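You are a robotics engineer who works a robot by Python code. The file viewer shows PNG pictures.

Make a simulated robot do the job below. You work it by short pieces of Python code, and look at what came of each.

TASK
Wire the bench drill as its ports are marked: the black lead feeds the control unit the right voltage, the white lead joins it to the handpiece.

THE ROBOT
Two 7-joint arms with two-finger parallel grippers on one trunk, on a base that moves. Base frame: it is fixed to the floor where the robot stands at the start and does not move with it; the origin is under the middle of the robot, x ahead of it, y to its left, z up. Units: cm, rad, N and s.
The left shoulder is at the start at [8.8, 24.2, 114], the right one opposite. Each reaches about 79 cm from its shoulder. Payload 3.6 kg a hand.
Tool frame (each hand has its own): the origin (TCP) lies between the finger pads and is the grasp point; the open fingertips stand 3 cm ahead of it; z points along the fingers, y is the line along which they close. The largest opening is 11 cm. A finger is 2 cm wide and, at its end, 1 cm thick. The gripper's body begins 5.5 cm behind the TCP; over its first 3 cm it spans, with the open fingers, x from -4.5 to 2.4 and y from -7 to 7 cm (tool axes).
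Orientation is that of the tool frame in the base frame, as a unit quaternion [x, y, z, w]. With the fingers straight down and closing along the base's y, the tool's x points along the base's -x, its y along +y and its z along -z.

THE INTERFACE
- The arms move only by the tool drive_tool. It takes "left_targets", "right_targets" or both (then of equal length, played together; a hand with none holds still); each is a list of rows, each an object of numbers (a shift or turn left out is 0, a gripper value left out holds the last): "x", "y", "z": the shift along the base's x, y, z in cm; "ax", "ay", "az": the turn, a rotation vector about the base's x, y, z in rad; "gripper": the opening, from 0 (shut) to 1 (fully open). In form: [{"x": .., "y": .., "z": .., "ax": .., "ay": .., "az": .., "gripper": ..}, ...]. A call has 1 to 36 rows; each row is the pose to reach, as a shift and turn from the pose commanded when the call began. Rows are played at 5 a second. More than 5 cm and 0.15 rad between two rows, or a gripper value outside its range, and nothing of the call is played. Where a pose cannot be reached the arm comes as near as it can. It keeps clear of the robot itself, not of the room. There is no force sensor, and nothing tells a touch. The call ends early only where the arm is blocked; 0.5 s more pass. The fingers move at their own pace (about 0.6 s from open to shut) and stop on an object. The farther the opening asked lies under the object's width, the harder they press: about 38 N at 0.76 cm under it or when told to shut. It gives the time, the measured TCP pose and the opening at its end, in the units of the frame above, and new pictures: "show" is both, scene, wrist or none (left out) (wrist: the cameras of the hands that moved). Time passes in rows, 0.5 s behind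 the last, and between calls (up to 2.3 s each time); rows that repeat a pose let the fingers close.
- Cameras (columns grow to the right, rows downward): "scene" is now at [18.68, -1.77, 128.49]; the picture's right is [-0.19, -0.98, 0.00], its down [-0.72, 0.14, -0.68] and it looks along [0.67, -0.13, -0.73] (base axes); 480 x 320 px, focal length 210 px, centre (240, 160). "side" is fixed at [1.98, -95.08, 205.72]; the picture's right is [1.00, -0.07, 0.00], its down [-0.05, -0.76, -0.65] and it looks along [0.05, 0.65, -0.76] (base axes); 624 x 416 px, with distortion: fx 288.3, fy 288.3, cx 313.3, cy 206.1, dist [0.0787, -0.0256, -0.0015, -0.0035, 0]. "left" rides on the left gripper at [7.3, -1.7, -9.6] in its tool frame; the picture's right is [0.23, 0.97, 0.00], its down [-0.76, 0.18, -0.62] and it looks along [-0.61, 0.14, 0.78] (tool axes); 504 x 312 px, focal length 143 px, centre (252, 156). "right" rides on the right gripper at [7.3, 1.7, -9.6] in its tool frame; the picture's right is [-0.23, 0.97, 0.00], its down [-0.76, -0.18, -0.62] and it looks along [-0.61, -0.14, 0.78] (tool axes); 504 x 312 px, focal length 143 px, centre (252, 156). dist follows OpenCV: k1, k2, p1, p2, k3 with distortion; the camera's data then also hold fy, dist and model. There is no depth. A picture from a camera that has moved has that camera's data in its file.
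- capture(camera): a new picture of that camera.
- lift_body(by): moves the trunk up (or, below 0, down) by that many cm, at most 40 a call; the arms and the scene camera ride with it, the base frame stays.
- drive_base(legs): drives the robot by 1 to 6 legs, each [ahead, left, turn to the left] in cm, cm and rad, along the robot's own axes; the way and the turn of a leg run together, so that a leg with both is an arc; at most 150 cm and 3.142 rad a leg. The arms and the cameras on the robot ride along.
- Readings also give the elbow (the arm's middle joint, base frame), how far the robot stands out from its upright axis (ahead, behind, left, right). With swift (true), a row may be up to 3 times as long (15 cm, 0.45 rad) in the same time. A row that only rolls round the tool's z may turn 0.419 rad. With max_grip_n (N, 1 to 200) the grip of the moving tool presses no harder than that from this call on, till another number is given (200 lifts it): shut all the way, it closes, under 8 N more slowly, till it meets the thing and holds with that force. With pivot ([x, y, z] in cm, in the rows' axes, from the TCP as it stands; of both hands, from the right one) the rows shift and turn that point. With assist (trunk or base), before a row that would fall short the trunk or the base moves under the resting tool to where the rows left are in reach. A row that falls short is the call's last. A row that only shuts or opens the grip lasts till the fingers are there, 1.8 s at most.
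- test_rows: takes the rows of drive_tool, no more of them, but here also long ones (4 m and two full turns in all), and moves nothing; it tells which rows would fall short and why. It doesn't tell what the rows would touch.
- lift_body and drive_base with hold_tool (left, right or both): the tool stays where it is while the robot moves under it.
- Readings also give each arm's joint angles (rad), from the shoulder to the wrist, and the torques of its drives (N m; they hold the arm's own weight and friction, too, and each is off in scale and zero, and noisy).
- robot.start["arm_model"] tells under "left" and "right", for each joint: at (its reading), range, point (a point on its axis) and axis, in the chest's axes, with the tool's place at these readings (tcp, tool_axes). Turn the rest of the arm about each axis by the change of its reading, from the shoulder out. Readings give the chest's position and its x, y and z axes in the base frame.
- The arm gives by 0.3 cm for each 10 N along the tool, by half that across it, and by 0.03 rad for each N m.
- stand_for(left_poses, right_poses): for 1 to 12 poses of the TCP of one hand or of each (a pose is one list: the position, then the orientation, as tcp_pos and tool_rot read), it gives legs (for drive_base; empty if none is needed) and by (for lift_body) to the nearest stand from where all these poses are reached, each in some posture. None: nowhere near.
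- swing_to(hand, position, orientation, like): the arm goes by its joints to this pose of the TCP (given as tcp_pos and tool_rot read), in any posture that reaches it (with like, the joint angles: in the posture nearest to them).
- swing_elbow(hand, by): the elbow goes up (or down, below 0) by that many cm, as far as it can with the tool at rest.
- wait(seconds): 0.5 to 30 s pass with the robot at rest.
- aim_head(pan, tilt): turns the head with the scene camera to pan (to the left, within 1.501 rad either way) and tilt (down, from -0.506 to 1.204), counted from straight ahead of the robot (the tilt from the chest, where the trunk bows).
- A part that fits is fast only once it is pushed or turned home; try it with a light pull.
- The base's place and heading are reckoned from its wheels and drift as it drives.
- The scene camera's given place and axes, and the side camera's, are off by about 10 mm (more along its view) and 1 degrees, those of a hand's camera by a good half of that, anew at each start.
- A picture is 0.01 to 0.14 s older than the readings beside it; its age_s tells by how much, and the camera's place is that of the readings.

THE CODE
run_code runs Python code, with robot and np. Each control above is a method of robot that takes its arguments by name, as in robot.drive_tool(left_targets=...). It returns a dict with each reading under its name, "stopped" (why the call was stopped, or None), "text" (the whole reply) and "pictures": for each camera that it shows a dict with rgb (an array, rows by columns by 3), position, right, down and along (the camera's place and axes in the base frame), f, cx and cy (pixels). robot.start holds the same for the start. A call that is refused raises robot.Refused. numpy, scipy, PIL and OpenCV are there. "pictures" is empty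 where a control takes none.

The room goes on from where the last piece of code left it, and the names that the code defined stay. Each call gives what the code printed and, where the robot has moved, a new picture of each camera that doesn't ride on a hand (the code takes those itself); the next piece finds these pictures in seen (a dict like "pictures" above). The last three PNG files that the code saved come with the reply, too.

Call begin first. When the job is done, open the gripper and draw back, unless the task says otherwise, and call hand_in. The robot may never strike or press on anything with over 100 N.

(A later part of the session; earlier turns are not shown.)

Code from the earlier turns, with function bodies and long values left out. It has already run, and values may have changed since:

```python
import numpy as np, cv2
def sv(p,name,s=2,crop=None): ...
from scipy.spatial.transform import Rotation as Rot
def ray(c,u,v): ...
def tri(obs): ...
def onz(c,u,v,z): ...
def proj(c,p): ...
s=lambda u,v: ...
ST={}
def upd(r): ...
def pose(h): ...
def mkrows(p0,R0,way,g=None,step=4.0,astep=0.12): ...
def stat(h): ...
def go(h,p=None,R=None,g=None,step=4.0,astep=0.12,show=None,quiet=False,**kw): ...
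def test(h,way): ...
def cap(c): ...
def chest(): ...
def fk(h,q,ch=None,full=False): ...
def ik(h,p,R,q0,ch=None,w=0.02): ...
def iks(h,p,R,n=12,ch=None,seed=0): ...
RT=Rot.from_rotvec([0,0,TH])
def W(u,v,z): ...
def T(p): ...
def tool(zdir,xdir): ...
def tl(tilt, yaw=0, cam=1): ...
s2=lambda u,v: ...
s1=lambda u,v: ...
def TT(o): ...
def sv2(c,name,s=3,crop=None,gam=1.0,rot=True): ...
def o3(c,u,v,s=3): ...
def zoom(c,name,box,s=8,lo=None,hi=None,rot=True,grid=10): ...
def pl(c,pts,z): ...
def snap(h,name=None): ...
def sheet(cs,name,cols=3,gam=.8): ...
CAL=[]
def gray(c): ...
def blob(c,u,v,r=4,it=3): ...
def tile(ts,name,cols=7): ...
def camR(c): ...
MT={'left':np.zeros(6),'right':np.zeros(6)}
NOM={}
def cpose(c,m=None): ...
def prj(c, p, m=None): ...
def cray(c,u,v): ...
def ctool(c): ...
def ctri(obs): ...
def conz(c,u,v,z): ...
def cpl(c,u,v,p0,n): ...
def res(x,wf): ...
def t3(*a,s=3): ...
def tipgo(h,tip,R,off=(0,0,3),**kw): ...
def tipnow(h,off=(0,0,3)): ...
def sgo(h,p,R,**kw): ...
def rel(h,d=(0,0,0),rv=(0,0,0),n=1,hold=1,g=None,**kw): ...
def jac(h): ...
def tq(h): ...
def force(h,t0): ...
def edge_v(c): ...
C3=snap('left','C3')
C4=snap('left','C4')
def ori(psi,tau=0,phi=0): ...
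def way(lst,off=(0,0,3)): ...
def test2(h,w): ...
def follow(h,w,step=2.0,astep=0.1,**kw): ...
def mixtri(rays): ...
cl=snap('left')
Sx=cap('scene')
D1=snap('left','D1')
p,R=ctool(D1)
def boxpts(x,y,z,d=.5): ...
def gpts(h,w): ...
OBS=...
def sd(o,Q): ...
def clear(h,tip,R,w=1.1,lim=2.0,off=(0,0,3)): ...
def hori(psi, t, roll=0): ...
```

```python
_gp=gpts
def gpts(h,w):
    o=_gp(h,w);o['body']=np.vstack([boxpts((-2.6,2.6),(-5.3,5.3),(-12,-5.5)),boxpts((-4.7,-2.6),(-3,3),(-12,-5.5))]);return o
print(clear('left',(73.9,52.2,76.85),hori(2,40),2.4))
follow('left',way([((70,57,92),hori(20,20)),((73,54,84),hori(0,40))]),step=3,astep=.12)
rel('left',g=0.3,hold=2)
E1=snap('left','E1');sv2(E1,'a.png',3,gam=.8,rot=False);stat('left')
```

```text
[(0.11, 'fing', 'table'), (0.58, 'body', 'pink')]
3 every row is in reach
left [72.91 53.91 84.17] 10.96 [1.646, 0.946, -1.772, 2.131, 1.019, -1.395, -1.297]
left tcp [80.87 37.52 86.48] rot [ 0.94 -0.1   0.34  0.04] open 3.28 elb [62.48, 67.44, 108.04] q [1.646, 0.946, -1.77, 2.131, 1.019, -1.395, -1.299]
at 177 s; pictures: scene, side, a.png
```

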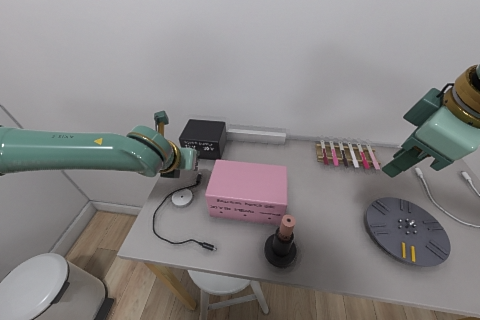

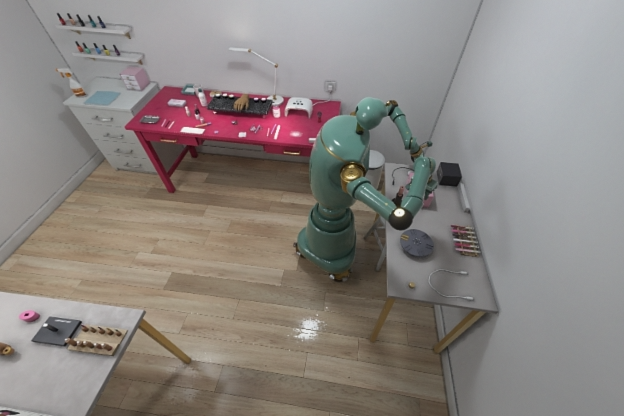

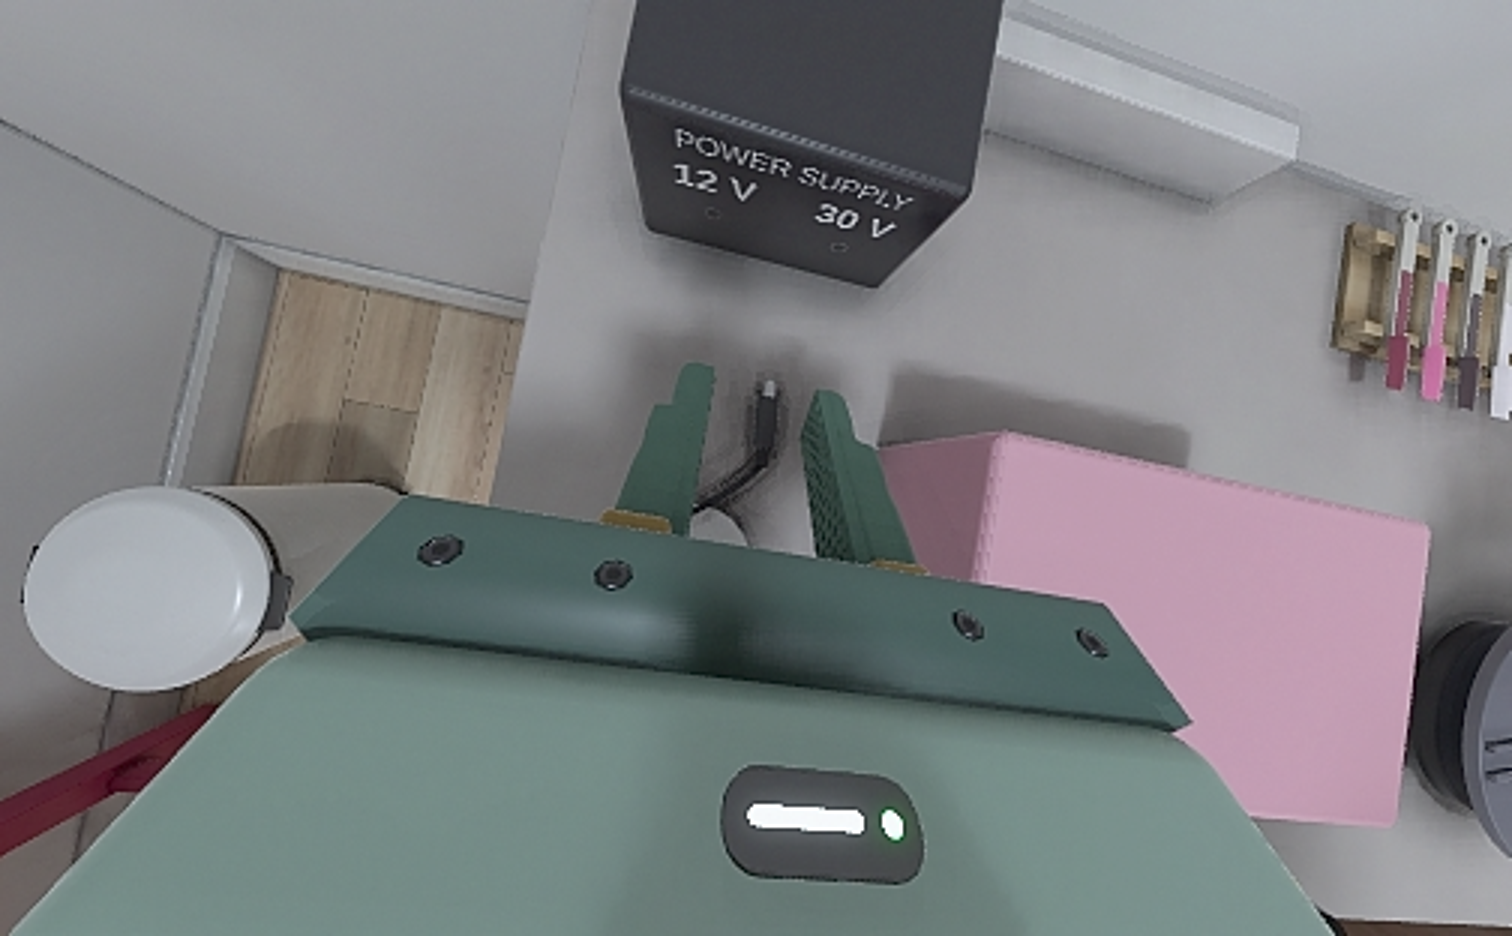

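```python
def rect(c,ctr,ax='z',half=3.0,n=480,lo=None,hi=None,lab='',tick=1.0):
    ctr=np.array(ctr,float)
    ex,ey={'z':([0,-1,0],[-1,0,0]),'u':([0,-1,0],[0,0,-1]),'v':([1,0,0],[0,0,-1])}[ax];ex=np.array(ex,float);ey=np.array(ey,float)
    g=((np.arange(n)+.5)/n-.5)*2*half;X,Y=np.meshgrid(g,g);Q=ctr+X[...,None]*ex+Y[...,None]*ey
    uv=prj(c,RT.apply(Q.reshape(-1,3))).reshape(n,n,2).astype(np.float32)-.5
    im=cv2.remap(np.ascontiguousarray(np.rot90(np.asarray(c['rgb']),2)).astype(np.float32),uv[...,0],uv[...,1],cv2.INTER_CUBIC)
    lo=np.percentile(im,.2) if lo is None else lo;hi=np.percentile(im,99.8) if hi is None else hi
    im=(np.clip((im-lo)/(hi-lo),0,1)*255).astype(np.uint8).copy()
    for e,hor in((ex,1),(ey,0)):
        i=int(np.argmax(abs(e)))
        for val in np.arange(np.ceil((ctr[i]-half)/tick)*tick,ctr[i]+half,tick):
            k=int(((val-ctr[i])*e[i]/half/2+.5)*n)
            if hor: cv2.line(im,(k,0),(k,10),(255,255,0));cv2.putText(im,f'{val:g}',(k-10,24),0,.4,(255,255,0))
            else: cv2.line(im,(0,k),(10,k),(255,255,0));cv2.putText(im,f'{val:g}',(12,k+4),0,.4,(255,255,0))
    cv2.drawMarker(im,(n//2,n//2),(0,255,0),0,12);cv2.putText(im,lab,(n-150,n-8),0,.5,(0,255,255))
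    return im
tile([rect(E1,(73.6,52.2,76.65)),rect(D1,(73.6,52.2,76.65)),rect(E1,(82.15,50.9,79.1),'u',1.5,hi=110),rect(C3,(82.15,50.9,79.1),'u',1.5,hi=110),rect(C4,(82.15,50.9,79.1),'u',1.5,hi=110),rect(CAL[3],(61.5,42.62,79.23),'u',1.5)],'a.png',3)
```

```text
at 177 s; pictures: a.png
```

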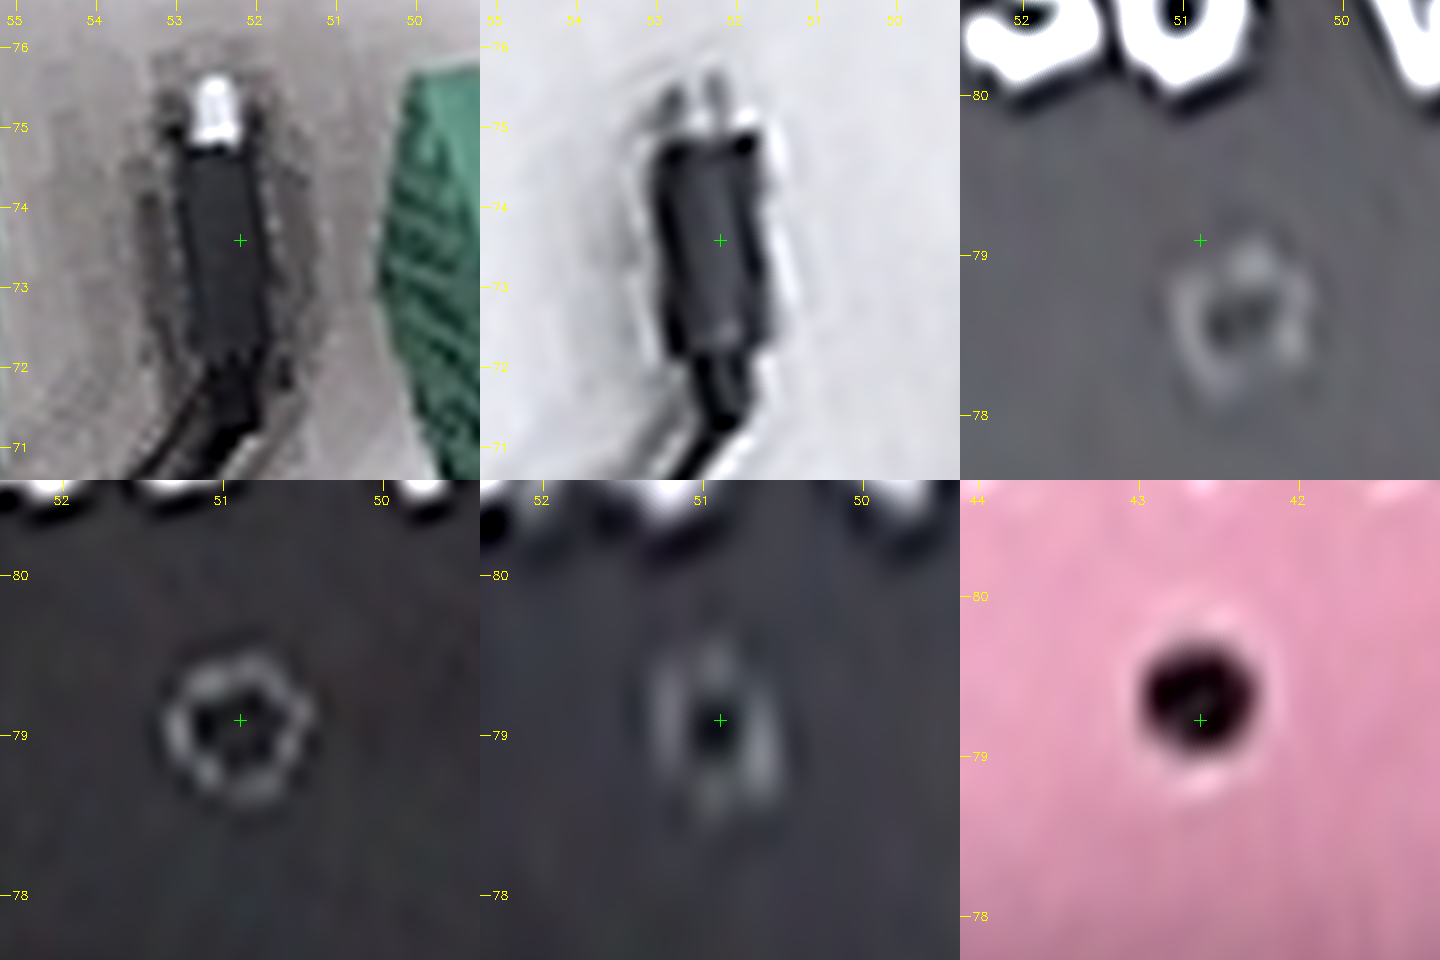

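```python
Rg=hori(3,40);print(clear('left',(73.82,52.37,76.8),Rg,2.4))
rel('left',g=0.22,hold=1)
follow('left',way([((73.82,52.6,80.5),Rg),((73.82,52.4,77.6),Rg)]),step=1.0)
upd(robot.wait(seconds=.5));E2=snap('left','E2')
def ctip(c,off=(0,0,3)): p,R=ctool(c);return T(p+R.apply(off))
print(tipnow('left'),ctip(E2))
tile([rect(E2,(73.6,52.4,76.65)),rect(E2,(82.0,50.8,78.5),'u',3,hi=110)],'a.png',2)
```

```text
[(0.06, 'fing', 'table'), (0.57, 'body', 'pink')]
2 every row is in reach
left [73.86 52.35 77.65] 2.45 [1.52, 0.813, -1.827, 1.986, 0.845, -1.379, -1.154]
[73.83 52.35 77.66] [73.93 52.39 77.72]
at 180 s; pictures: scene, side, a.png
```

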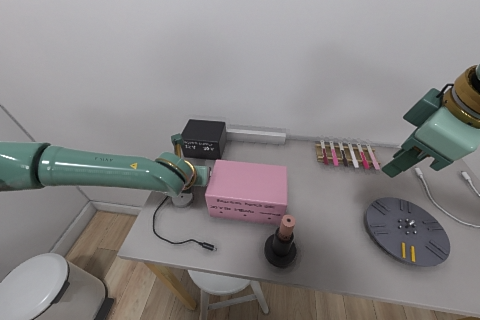

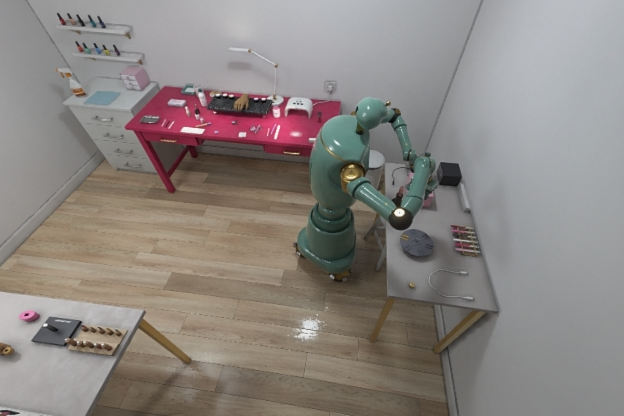

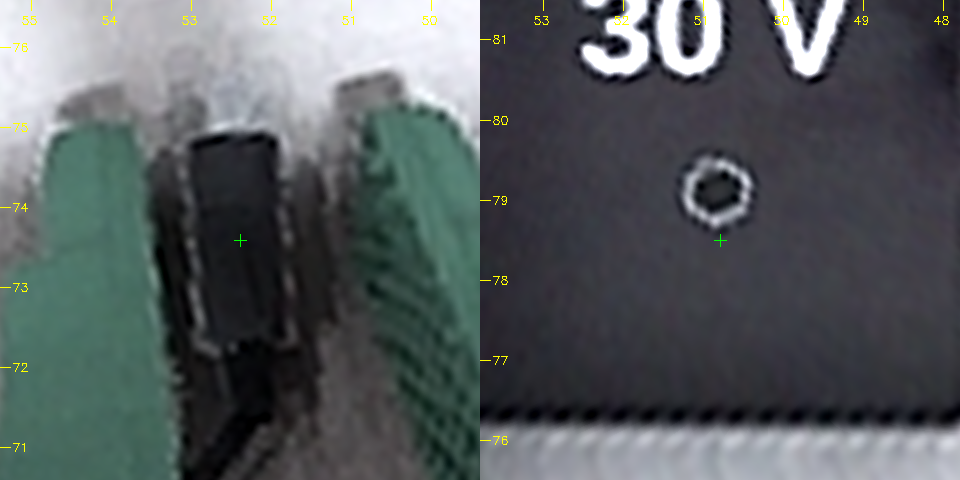

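```python
rel('left',(0,0,-.5));t0=tq('left');cz=0
def rd(h='left',lab=''):
    c=snap(h);print(lab,tipnow(h),ctip(c),force(h,t0),ST[h+'_opening']);return c
rd()
for i in range(7):
    rel('left',(0,0,-.1));cz-=.1;rd(lab=round(cz,2))
    if force('left',t0)[2]<-6: break
```

```text
[73.92 52.39 77.05] [74.05 52.58 77.08] [0. 0. 0.] 2.45
-0.1 [73.89 52.45 77.03] [73.92 52.47 76.91] [ 1.36 -1.19 -1.07] 2.45
-0.2 [73.88 52.49 76.81] [73.88 52.49 76.88] [-0.51 -1.32  0.26] 2.45
-0.3 [73.84 52.27 76.79] [73.89 52.32 76.82] [ 1.31 -1.27 -0.87] 2.45
-0.4 [73.81 52.38 76.76] [73.89 52.4  76.6 ] [ 1.22 -1.56 -0.79] 2.45
-0.5 [73.69 52.38 76.68] [73.77 52.46 76.66] [ 0.16 -0.72 -0.27] 2.45
-0.6 [73.7  52.38 76.69] [73.77 52.46 76.65] [-0.46 -0.25 -2.12] 2.45
-0.7 [73.69 52.39 76.68] [73.87 52.48 76.68] [-0.77  0.98 -4.1 ] 2.47
at 185 s; pictures: scene, side
```

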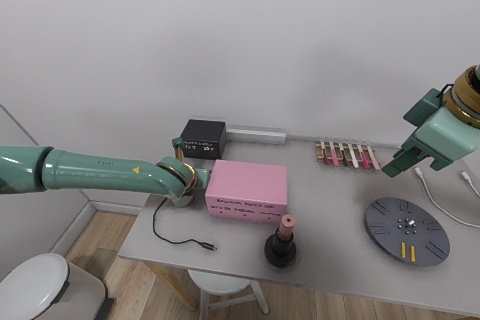

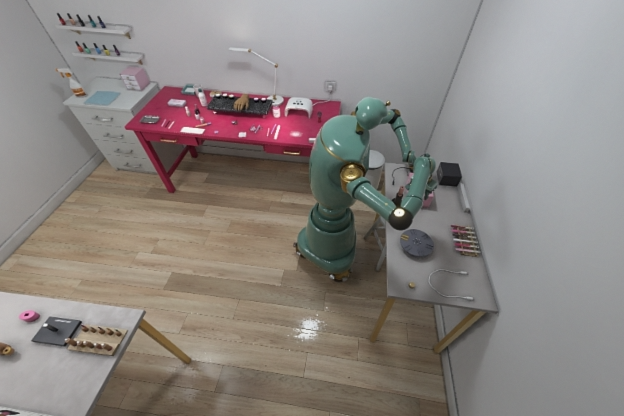

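```python
rel('left',(0,0,.3));rd()
rel('left',g=0,hold=6,max_grip_n=15);G0=rd(lab='closed')
rel('left',g=0,hold=3,max_grip_n=200);G1=rd(lab='full')
rel('left',(0,0.3,2.4),n=4);G2=rd(lab='lifted')
tile([rect(G0,(73.6,52.4,76.62)),rect(G1,(73.6,52.4,76.62)),rect(G2,(73.6,52.7,79.02))],'a.png',3)
zoom(G2,'b.png',(215,160,295,230),12);
```

```text
[73.92 52.52 76.61] [73.91 52.54 76.72] [ 0.72 -0.58  0.47] 2.47
closed [73.73 52.39 76.74] [73.76 52.52 76.75] [ 0.74 -0.6  -1.47] 1.11
full [73.74 52.39 76.74] [73.77 52.51 76.75] [ 0.82 -0.82 -1.42] 1.08
lifted [73.73 52.65 79.12] [73.88 52.79 79.17] [-0.05 -0.04  1.  ] 1.08
at 191 s; pictures: scene, side, a.png, b.png
```

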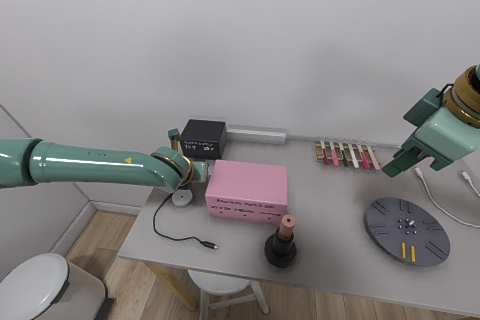

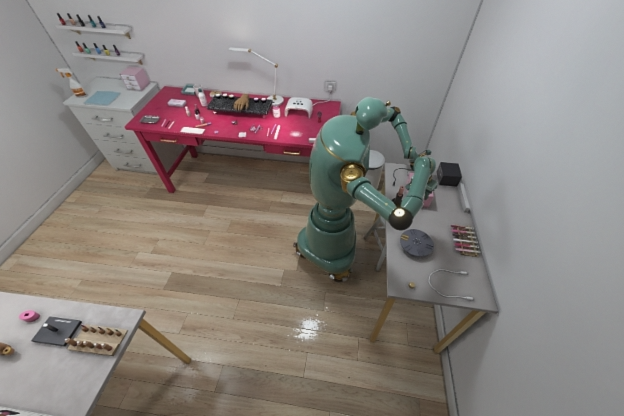

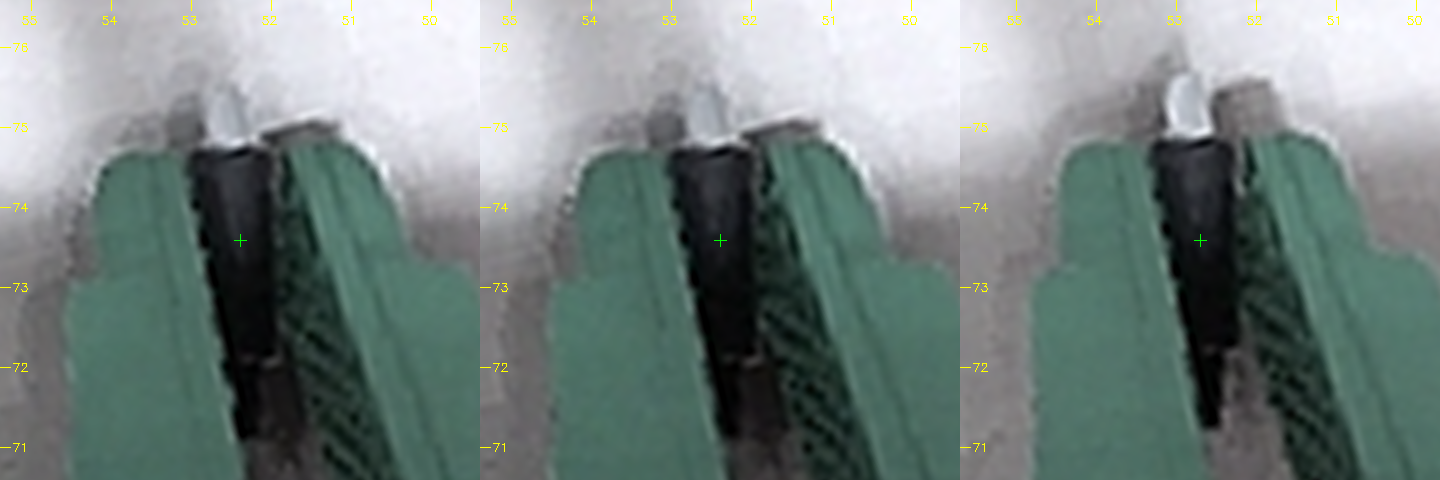

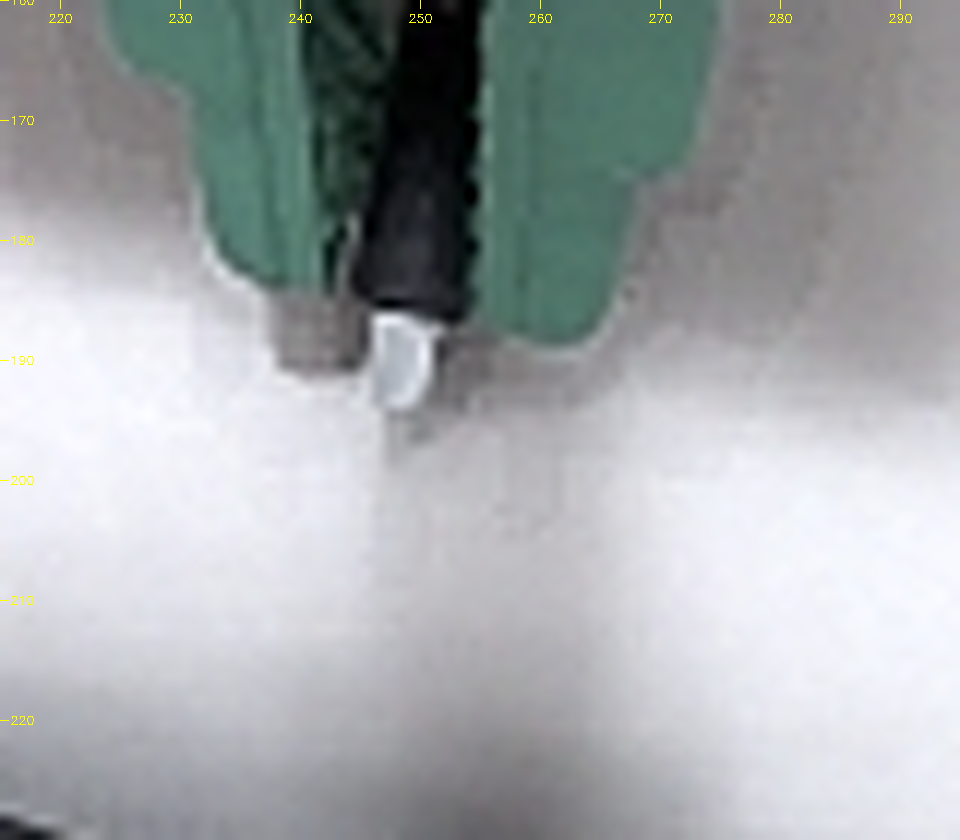

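```python
PIN=np.array([1.34,0,4.31]);p,R=ctool(G2);print(prj(G2,p+R.apply(PIN)))
Ri=hori(0,40,13)
for u in(77,80.5,82.8): print(clear('left',(u,50.85,79.04),Ri,1.1,off=PIN))
follow('left',way([((77.5,52.3,79.3),Ri),((80.4,50.85,79.04),Ri)],PIN),step=.7,astep=.05)
upd(robot.wait(seconds=.5));t0=tq('left');H1=snap('left','H1');print(tipnow('left',PIN),ctip(H1,PIN))
tile([rect(H1,(82.0,50.85,79.04),'u',3.5,hi=110),rect(H1,(81,50.85,79.04),'z',2.5,hi=160)],'a.png',2)
```

```text
[247.71 194.79]
[(0.86, 'body', 'pink')]
[(0.86, 'body', 'pink')]
[(0.4, 'fing', 'psu'), (0.86, 'body', 'pink')]
2 every row is in reach
left [78.63 50.92 79.13] 1.08 [1.536, 0.838, -1.758, 1.82, 0.862, -0.956, -1.391]
[80.5  50.9  78.97] [80.73 50.95 79.06]
at 197 s; pictures: scene, side, a.png
```

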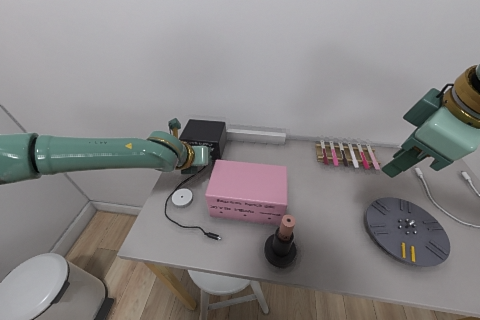

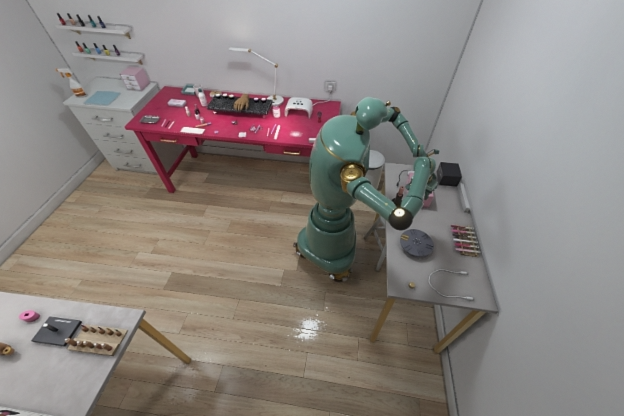

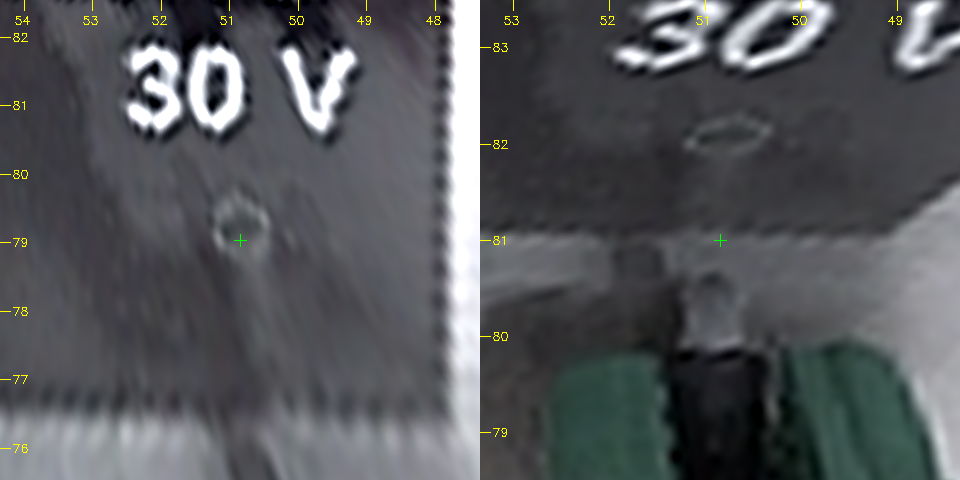

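```python
def look(lab,ctr,hi=160,h='left',half=2.0):
    c=snap(h);print(lab,tipnow(h,PIN),ctip(c,PIN),force(h,t0),ST[h+'_opening']);return rect(c,ctr,'z',half,lo=10,hi=hi,lab=str(lab),tick=.5)
ims=[]
rel('left',(0.7,-.15,0),n=2);ims.append(look('a',(81.5,50.8,79.04)))
rel('left',(0.5,0,0),n=2);ims.append(look('b',(81.5,50.8,79.04)))
tile(ims,'a.png',2)
```

```text
a [81.25 50.72 79.06] [81.22 50.93 79.08] [ 0.94 -0.17  0.08] 1.08
b [81.78 50.68 78.98] [81.72 50.66 79.12] [ 1.67 -1.63 -1.02] 1.08
at 203 s; pictures: scene, side, a.png
```

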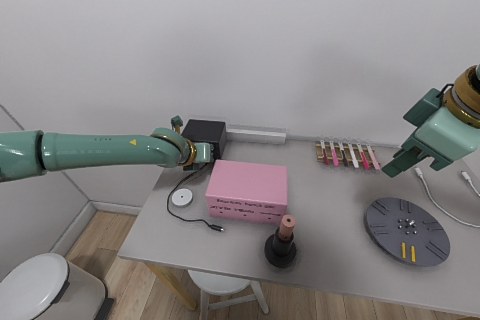

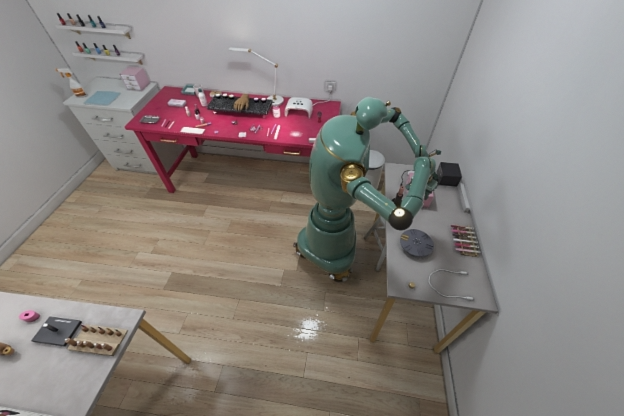

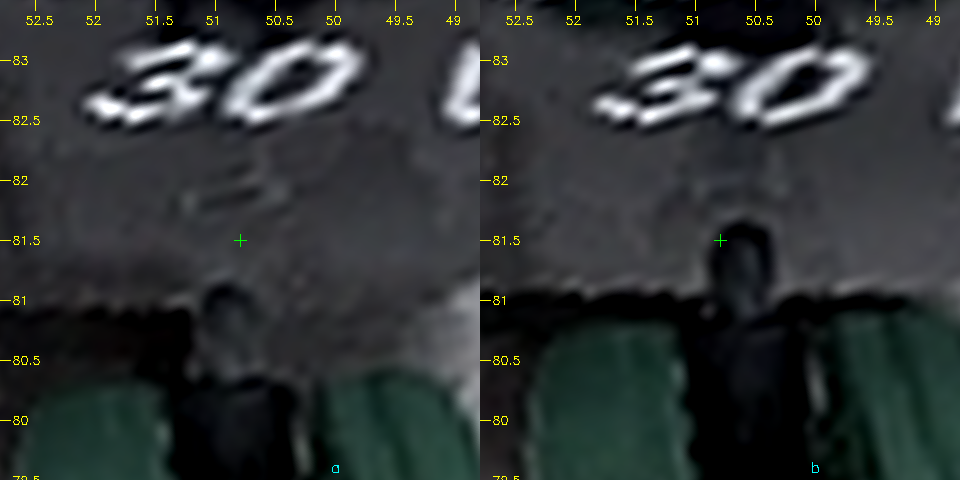

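```python
ims=[];cu=0
for i in range(9):
    rel('left',(0.15,0,0));cu+=.15;ims.append(look(round(cu,2),(81.7,50.7,79.04)))
    if force('left',t0)[0]>11: break
tile(ims,'a.png',3)
```

```text
0.15 [81.98 50.72 79.12] [82.01 50.78 79.07] [ 1.31 -1.09  0.22] 1.08
0.3 [82.   50.73 79.13] [81.96 50.8  79.14] [ 5.47 -1.58 -0.84] 1.08
0.45 [82.02 50.75 79.15] [81.97 50.8  79.14] [ 7.03 -1.37 -1.84] 1.08
0.6 [81.9  50.85 79.18] [82.09 50.72 79.15] [10.57 -2.96 -2.32] 1.08
0.75 [81.91 50.84 79.18] [82.   50.76 79.13] [11.55 -2.51 -1.76] 1.08
at 212 s; pictures: scene, side, a.png
```

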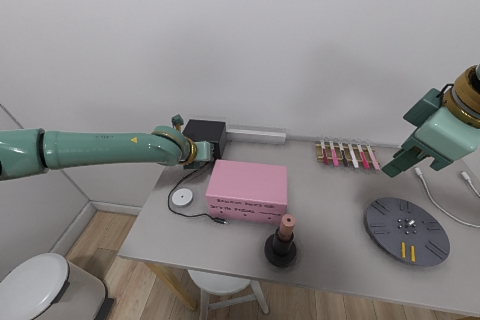

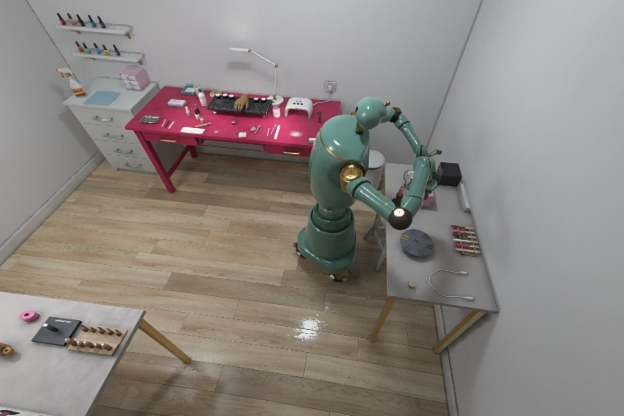

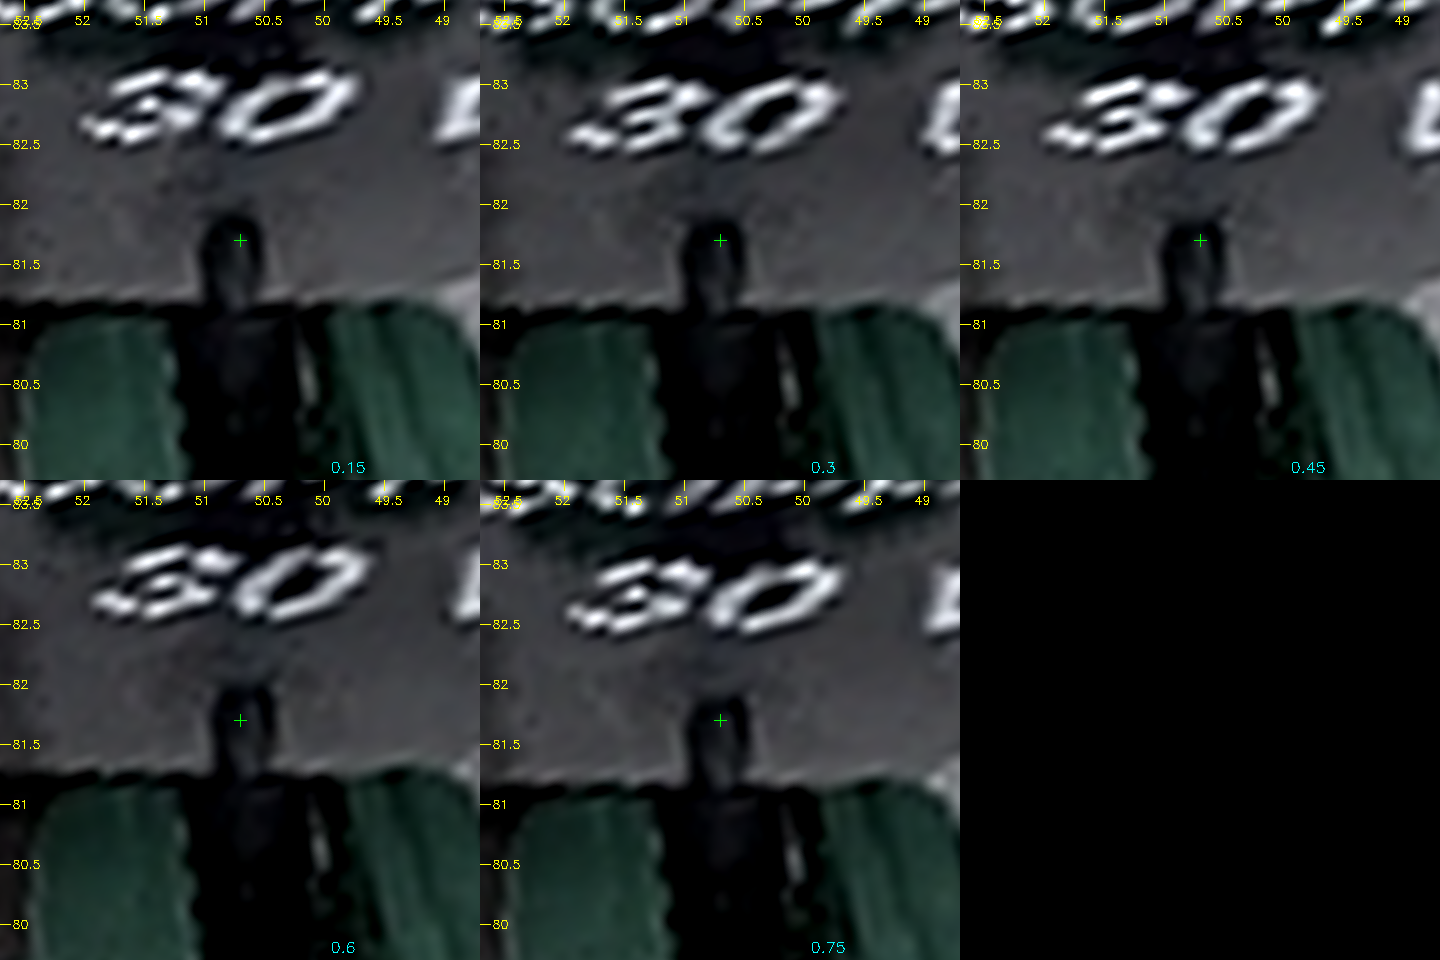

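```python
rel('left',(-0.85,0,0),n=2);cu-=.85;ims=[]
rel('left',(0,0,0.15));ims.append(look('z+.15',(81.7,50.7,79.2)))
for d in(.3,.2,.2):
    rel('left',(d,0,0));cu+=d;ims.append(look(round(cu,2),(81.7,50.7,79.2)))
    if force('left',t0)[0]>9: break
tile(ims,'a.png',4)
```

```text
z+.15 [81.63 50.73 79.18] [81.81 50.8  79.27] [ 0.93 -0.5  -0.01] 1.08
0.2 [81.94 50.79 79.38] [81.94 50.87 79.27] [ 2.05 -1.5  -0.4 ] 1.08
0.4 [82.06 50.81 79.26] [82.15 50.88 79.3 ] [ 5.68 -3.37 -3.33] 1.08
0.6 [82.18 50.74 79.36] [82.24 50.81 79.08] [ 5.59 -2.13 -1.54] 1.08
at 217 s; pictures: scene, side, a.png
```

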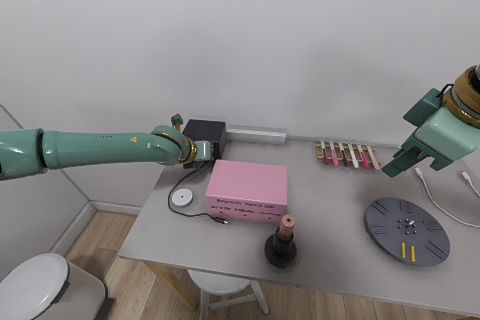

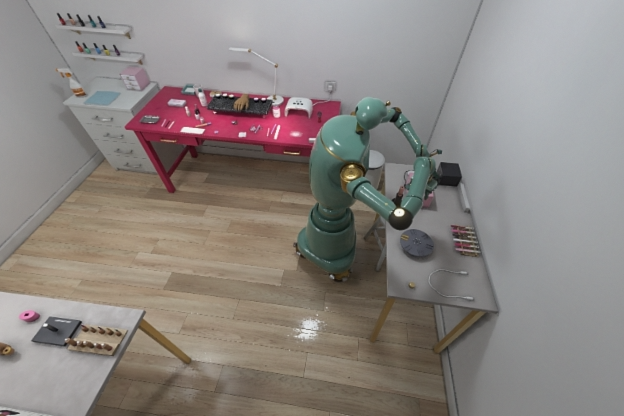

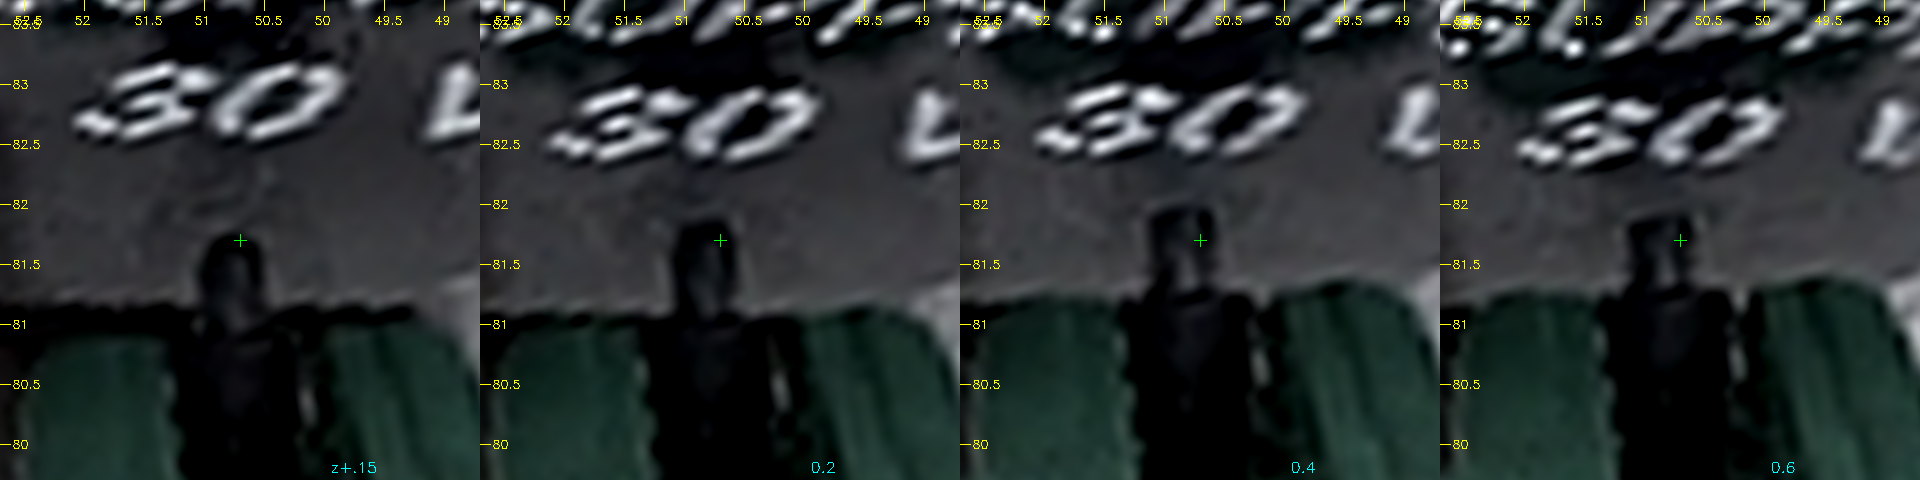

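```python
ims=[]
for i in range(8):
    rel('left',(.15,0,0));cu+=.15;ims.append(look(round(cu,2),(81.7,50.7,79.2)))
    if force('left',t0)[0]>14: break
tile(ims,'a.png',4)
```

```text
0.75 [82.27 50.91 79.23] [82.24 50.81 79.29] [ 7.01 -1.43 -1.41] 1.08
0.9 [82.31 50.69 79.37] [82.35 50.85 79.26] [10.34 -1.97 -2.38] 1.08
1.05 [82.35 50.69 79.37] [82.39 50.84 79.25] [ 8.69 -2.01 -0.79] 1.08
1.2 [82.45 50.76 79.26] [82.44 50.86 79.31] [15.04 -3.62 -3.54] 1.08
at 220 s; pictures: scene, side, a.png
```

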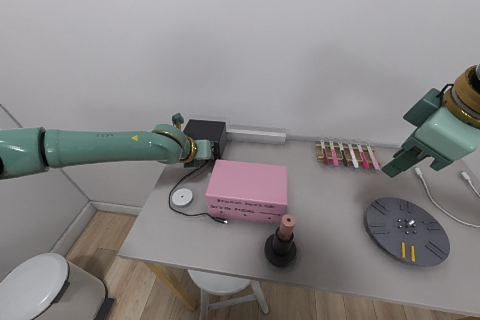

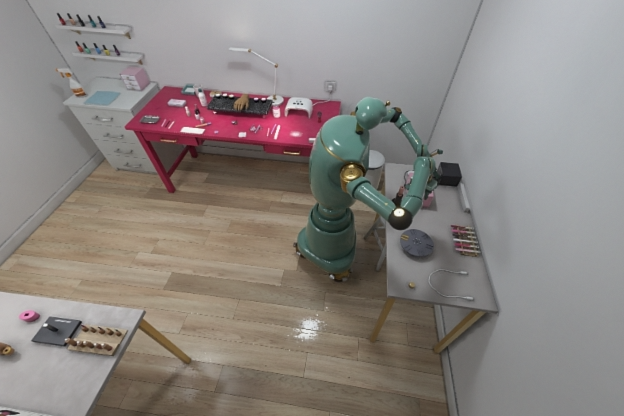

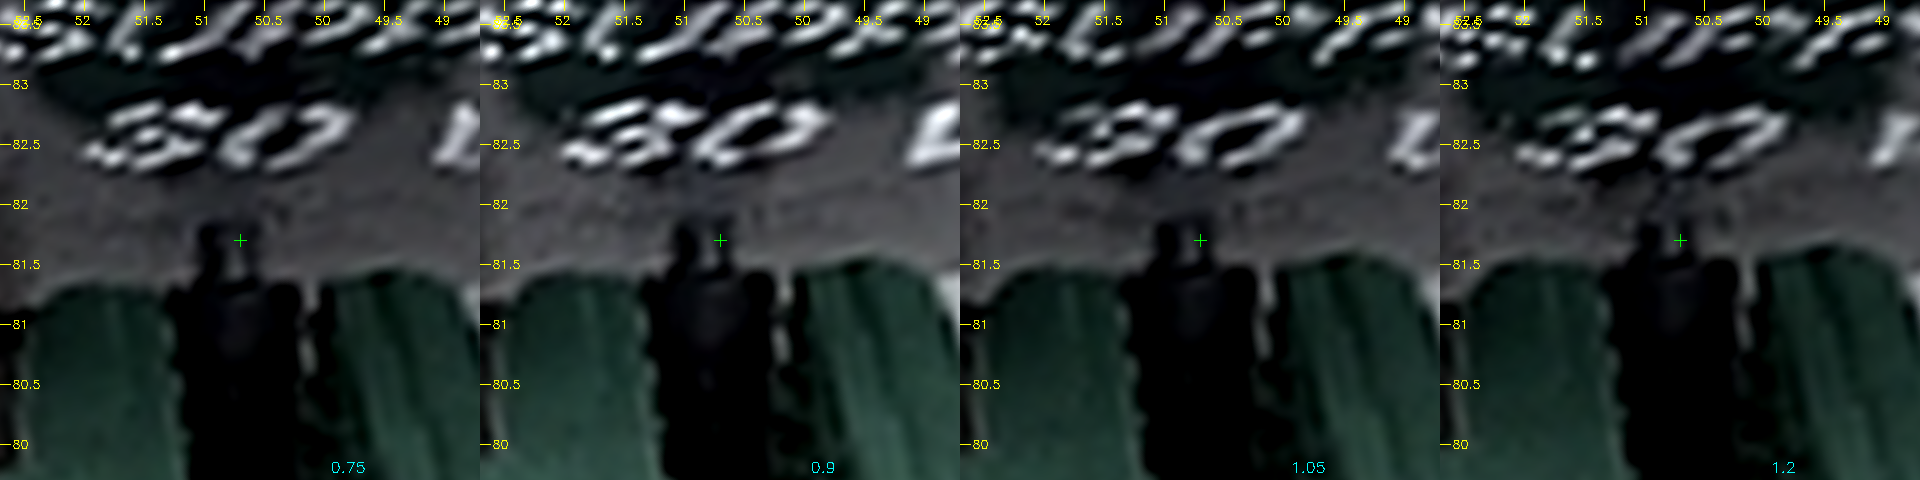

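```python
ims=[]
for i in range(8):
    rel('left',(.15,0,0));cu+=.15;ims.append(look(round(cu,2),(81.7,50.7,79.2)))
    if force('left',t0)[0]>26: break
tile(ims,'a.png',4)
```

```text
1.35 [82.54 50.77 79.36] [82.87 50.86 79.24] [13.06 -3.7  -3.98] 1.08
1.5 [82.85 50.75 79.31] [83.02 50.93 79.37] [11.61 -2.21 -2.22] 1.08
1.65 [82.85 50.75 79.31] [83.01 50.82 79.22] [15.67 -2.69 -2.91] 1.08
1.8 [82.86 50.74 79.3 ] [82.98 50.81 79.35] [19.74 -3.88 -2.51] 1.08
1.95 [82.86 50.76 79.3 ] [82.86 50.87 79.17] [28.19 -5.52 -5.22] 1.08
at 223 s; pictures: scene, side, a.png
```

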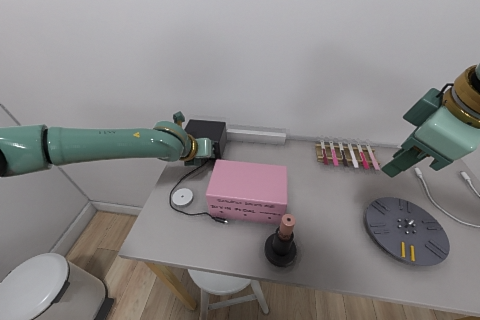

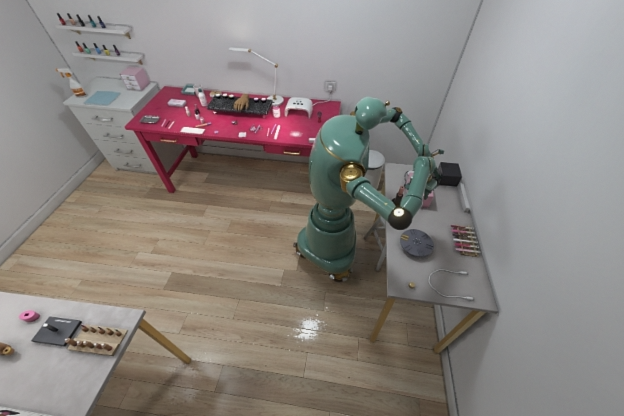

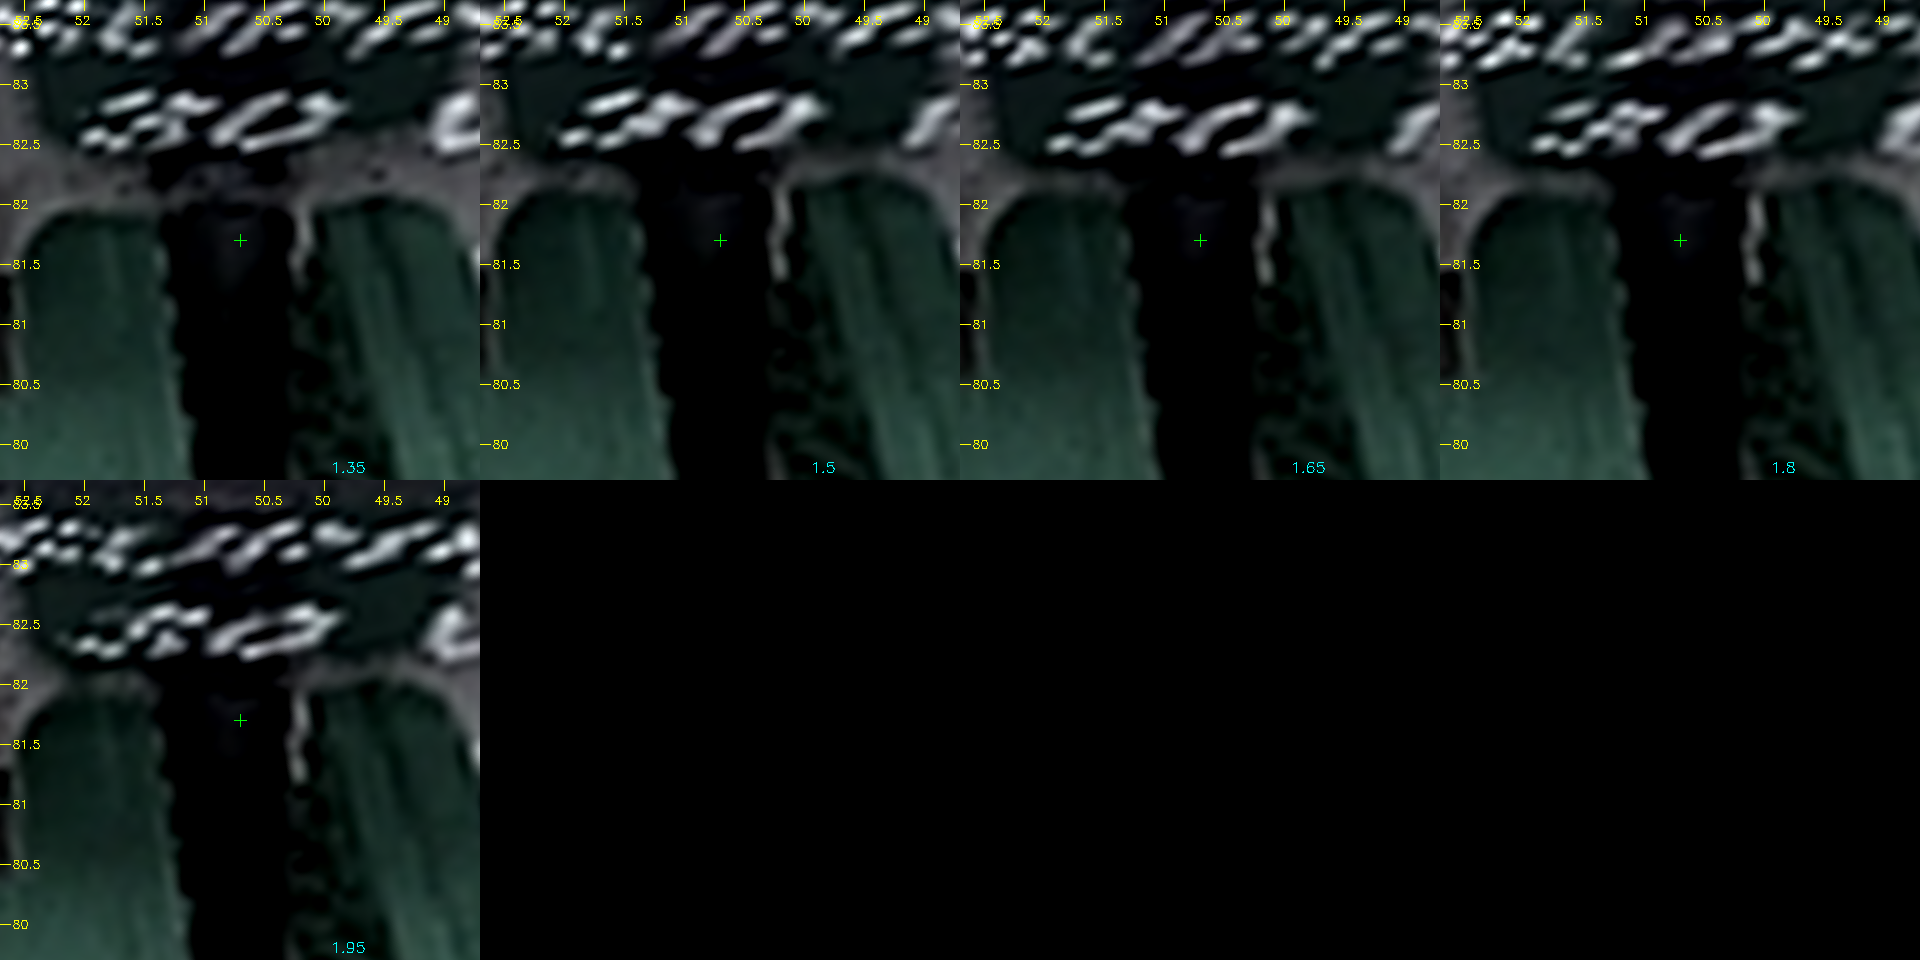

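```python
ims=[]
rel('left',(-.85,0,0),n=3);cu-=.85;ims.append(look(round(cu,2),(81.7,50.7,79.2)))
rel('left',(-.2,0,0));cu-=.2;ims.append(look(round(cu,2),(81.7,50.7,79.2)))
rel('left',(.25,0,0));cu+=.25;ims.append(look(round(cu,2),(81.7,50.7,79.2)))
rel('left',g=0.2,hold=3)
zt=T(pose('left')[1].apply([0,0,-1]));rel('left',zt*3.5,n=5);ims.append(look('free',(81,50.7,79.2),half=3))
tile(ims,'a.png',4);c=snap('left');sv2(c,'b.png',3,gam=.6,rot=False)
```

```text
1.1 [82.87 50.76 79.33] [82.85 50.97 79.29] [ 6.6  -3.79 -3.02] 1.08
0.9 [82.85 50.76 79.33] [82.9  50.95 79.25] [-1.47 -3.28 -3.09] 1.08
1.15 [82.85 50.77 79.32] [82.8  50.77 79.29] [ 7.89 -4.32 -5.  ] 1.08
free [80.71 51.23 81.8 ] [80.79 51.41 81.76] [ 1.33 -0.88 -0.63] 2.18
at 228 s; pictures: scene, side, a.png, b.png
```

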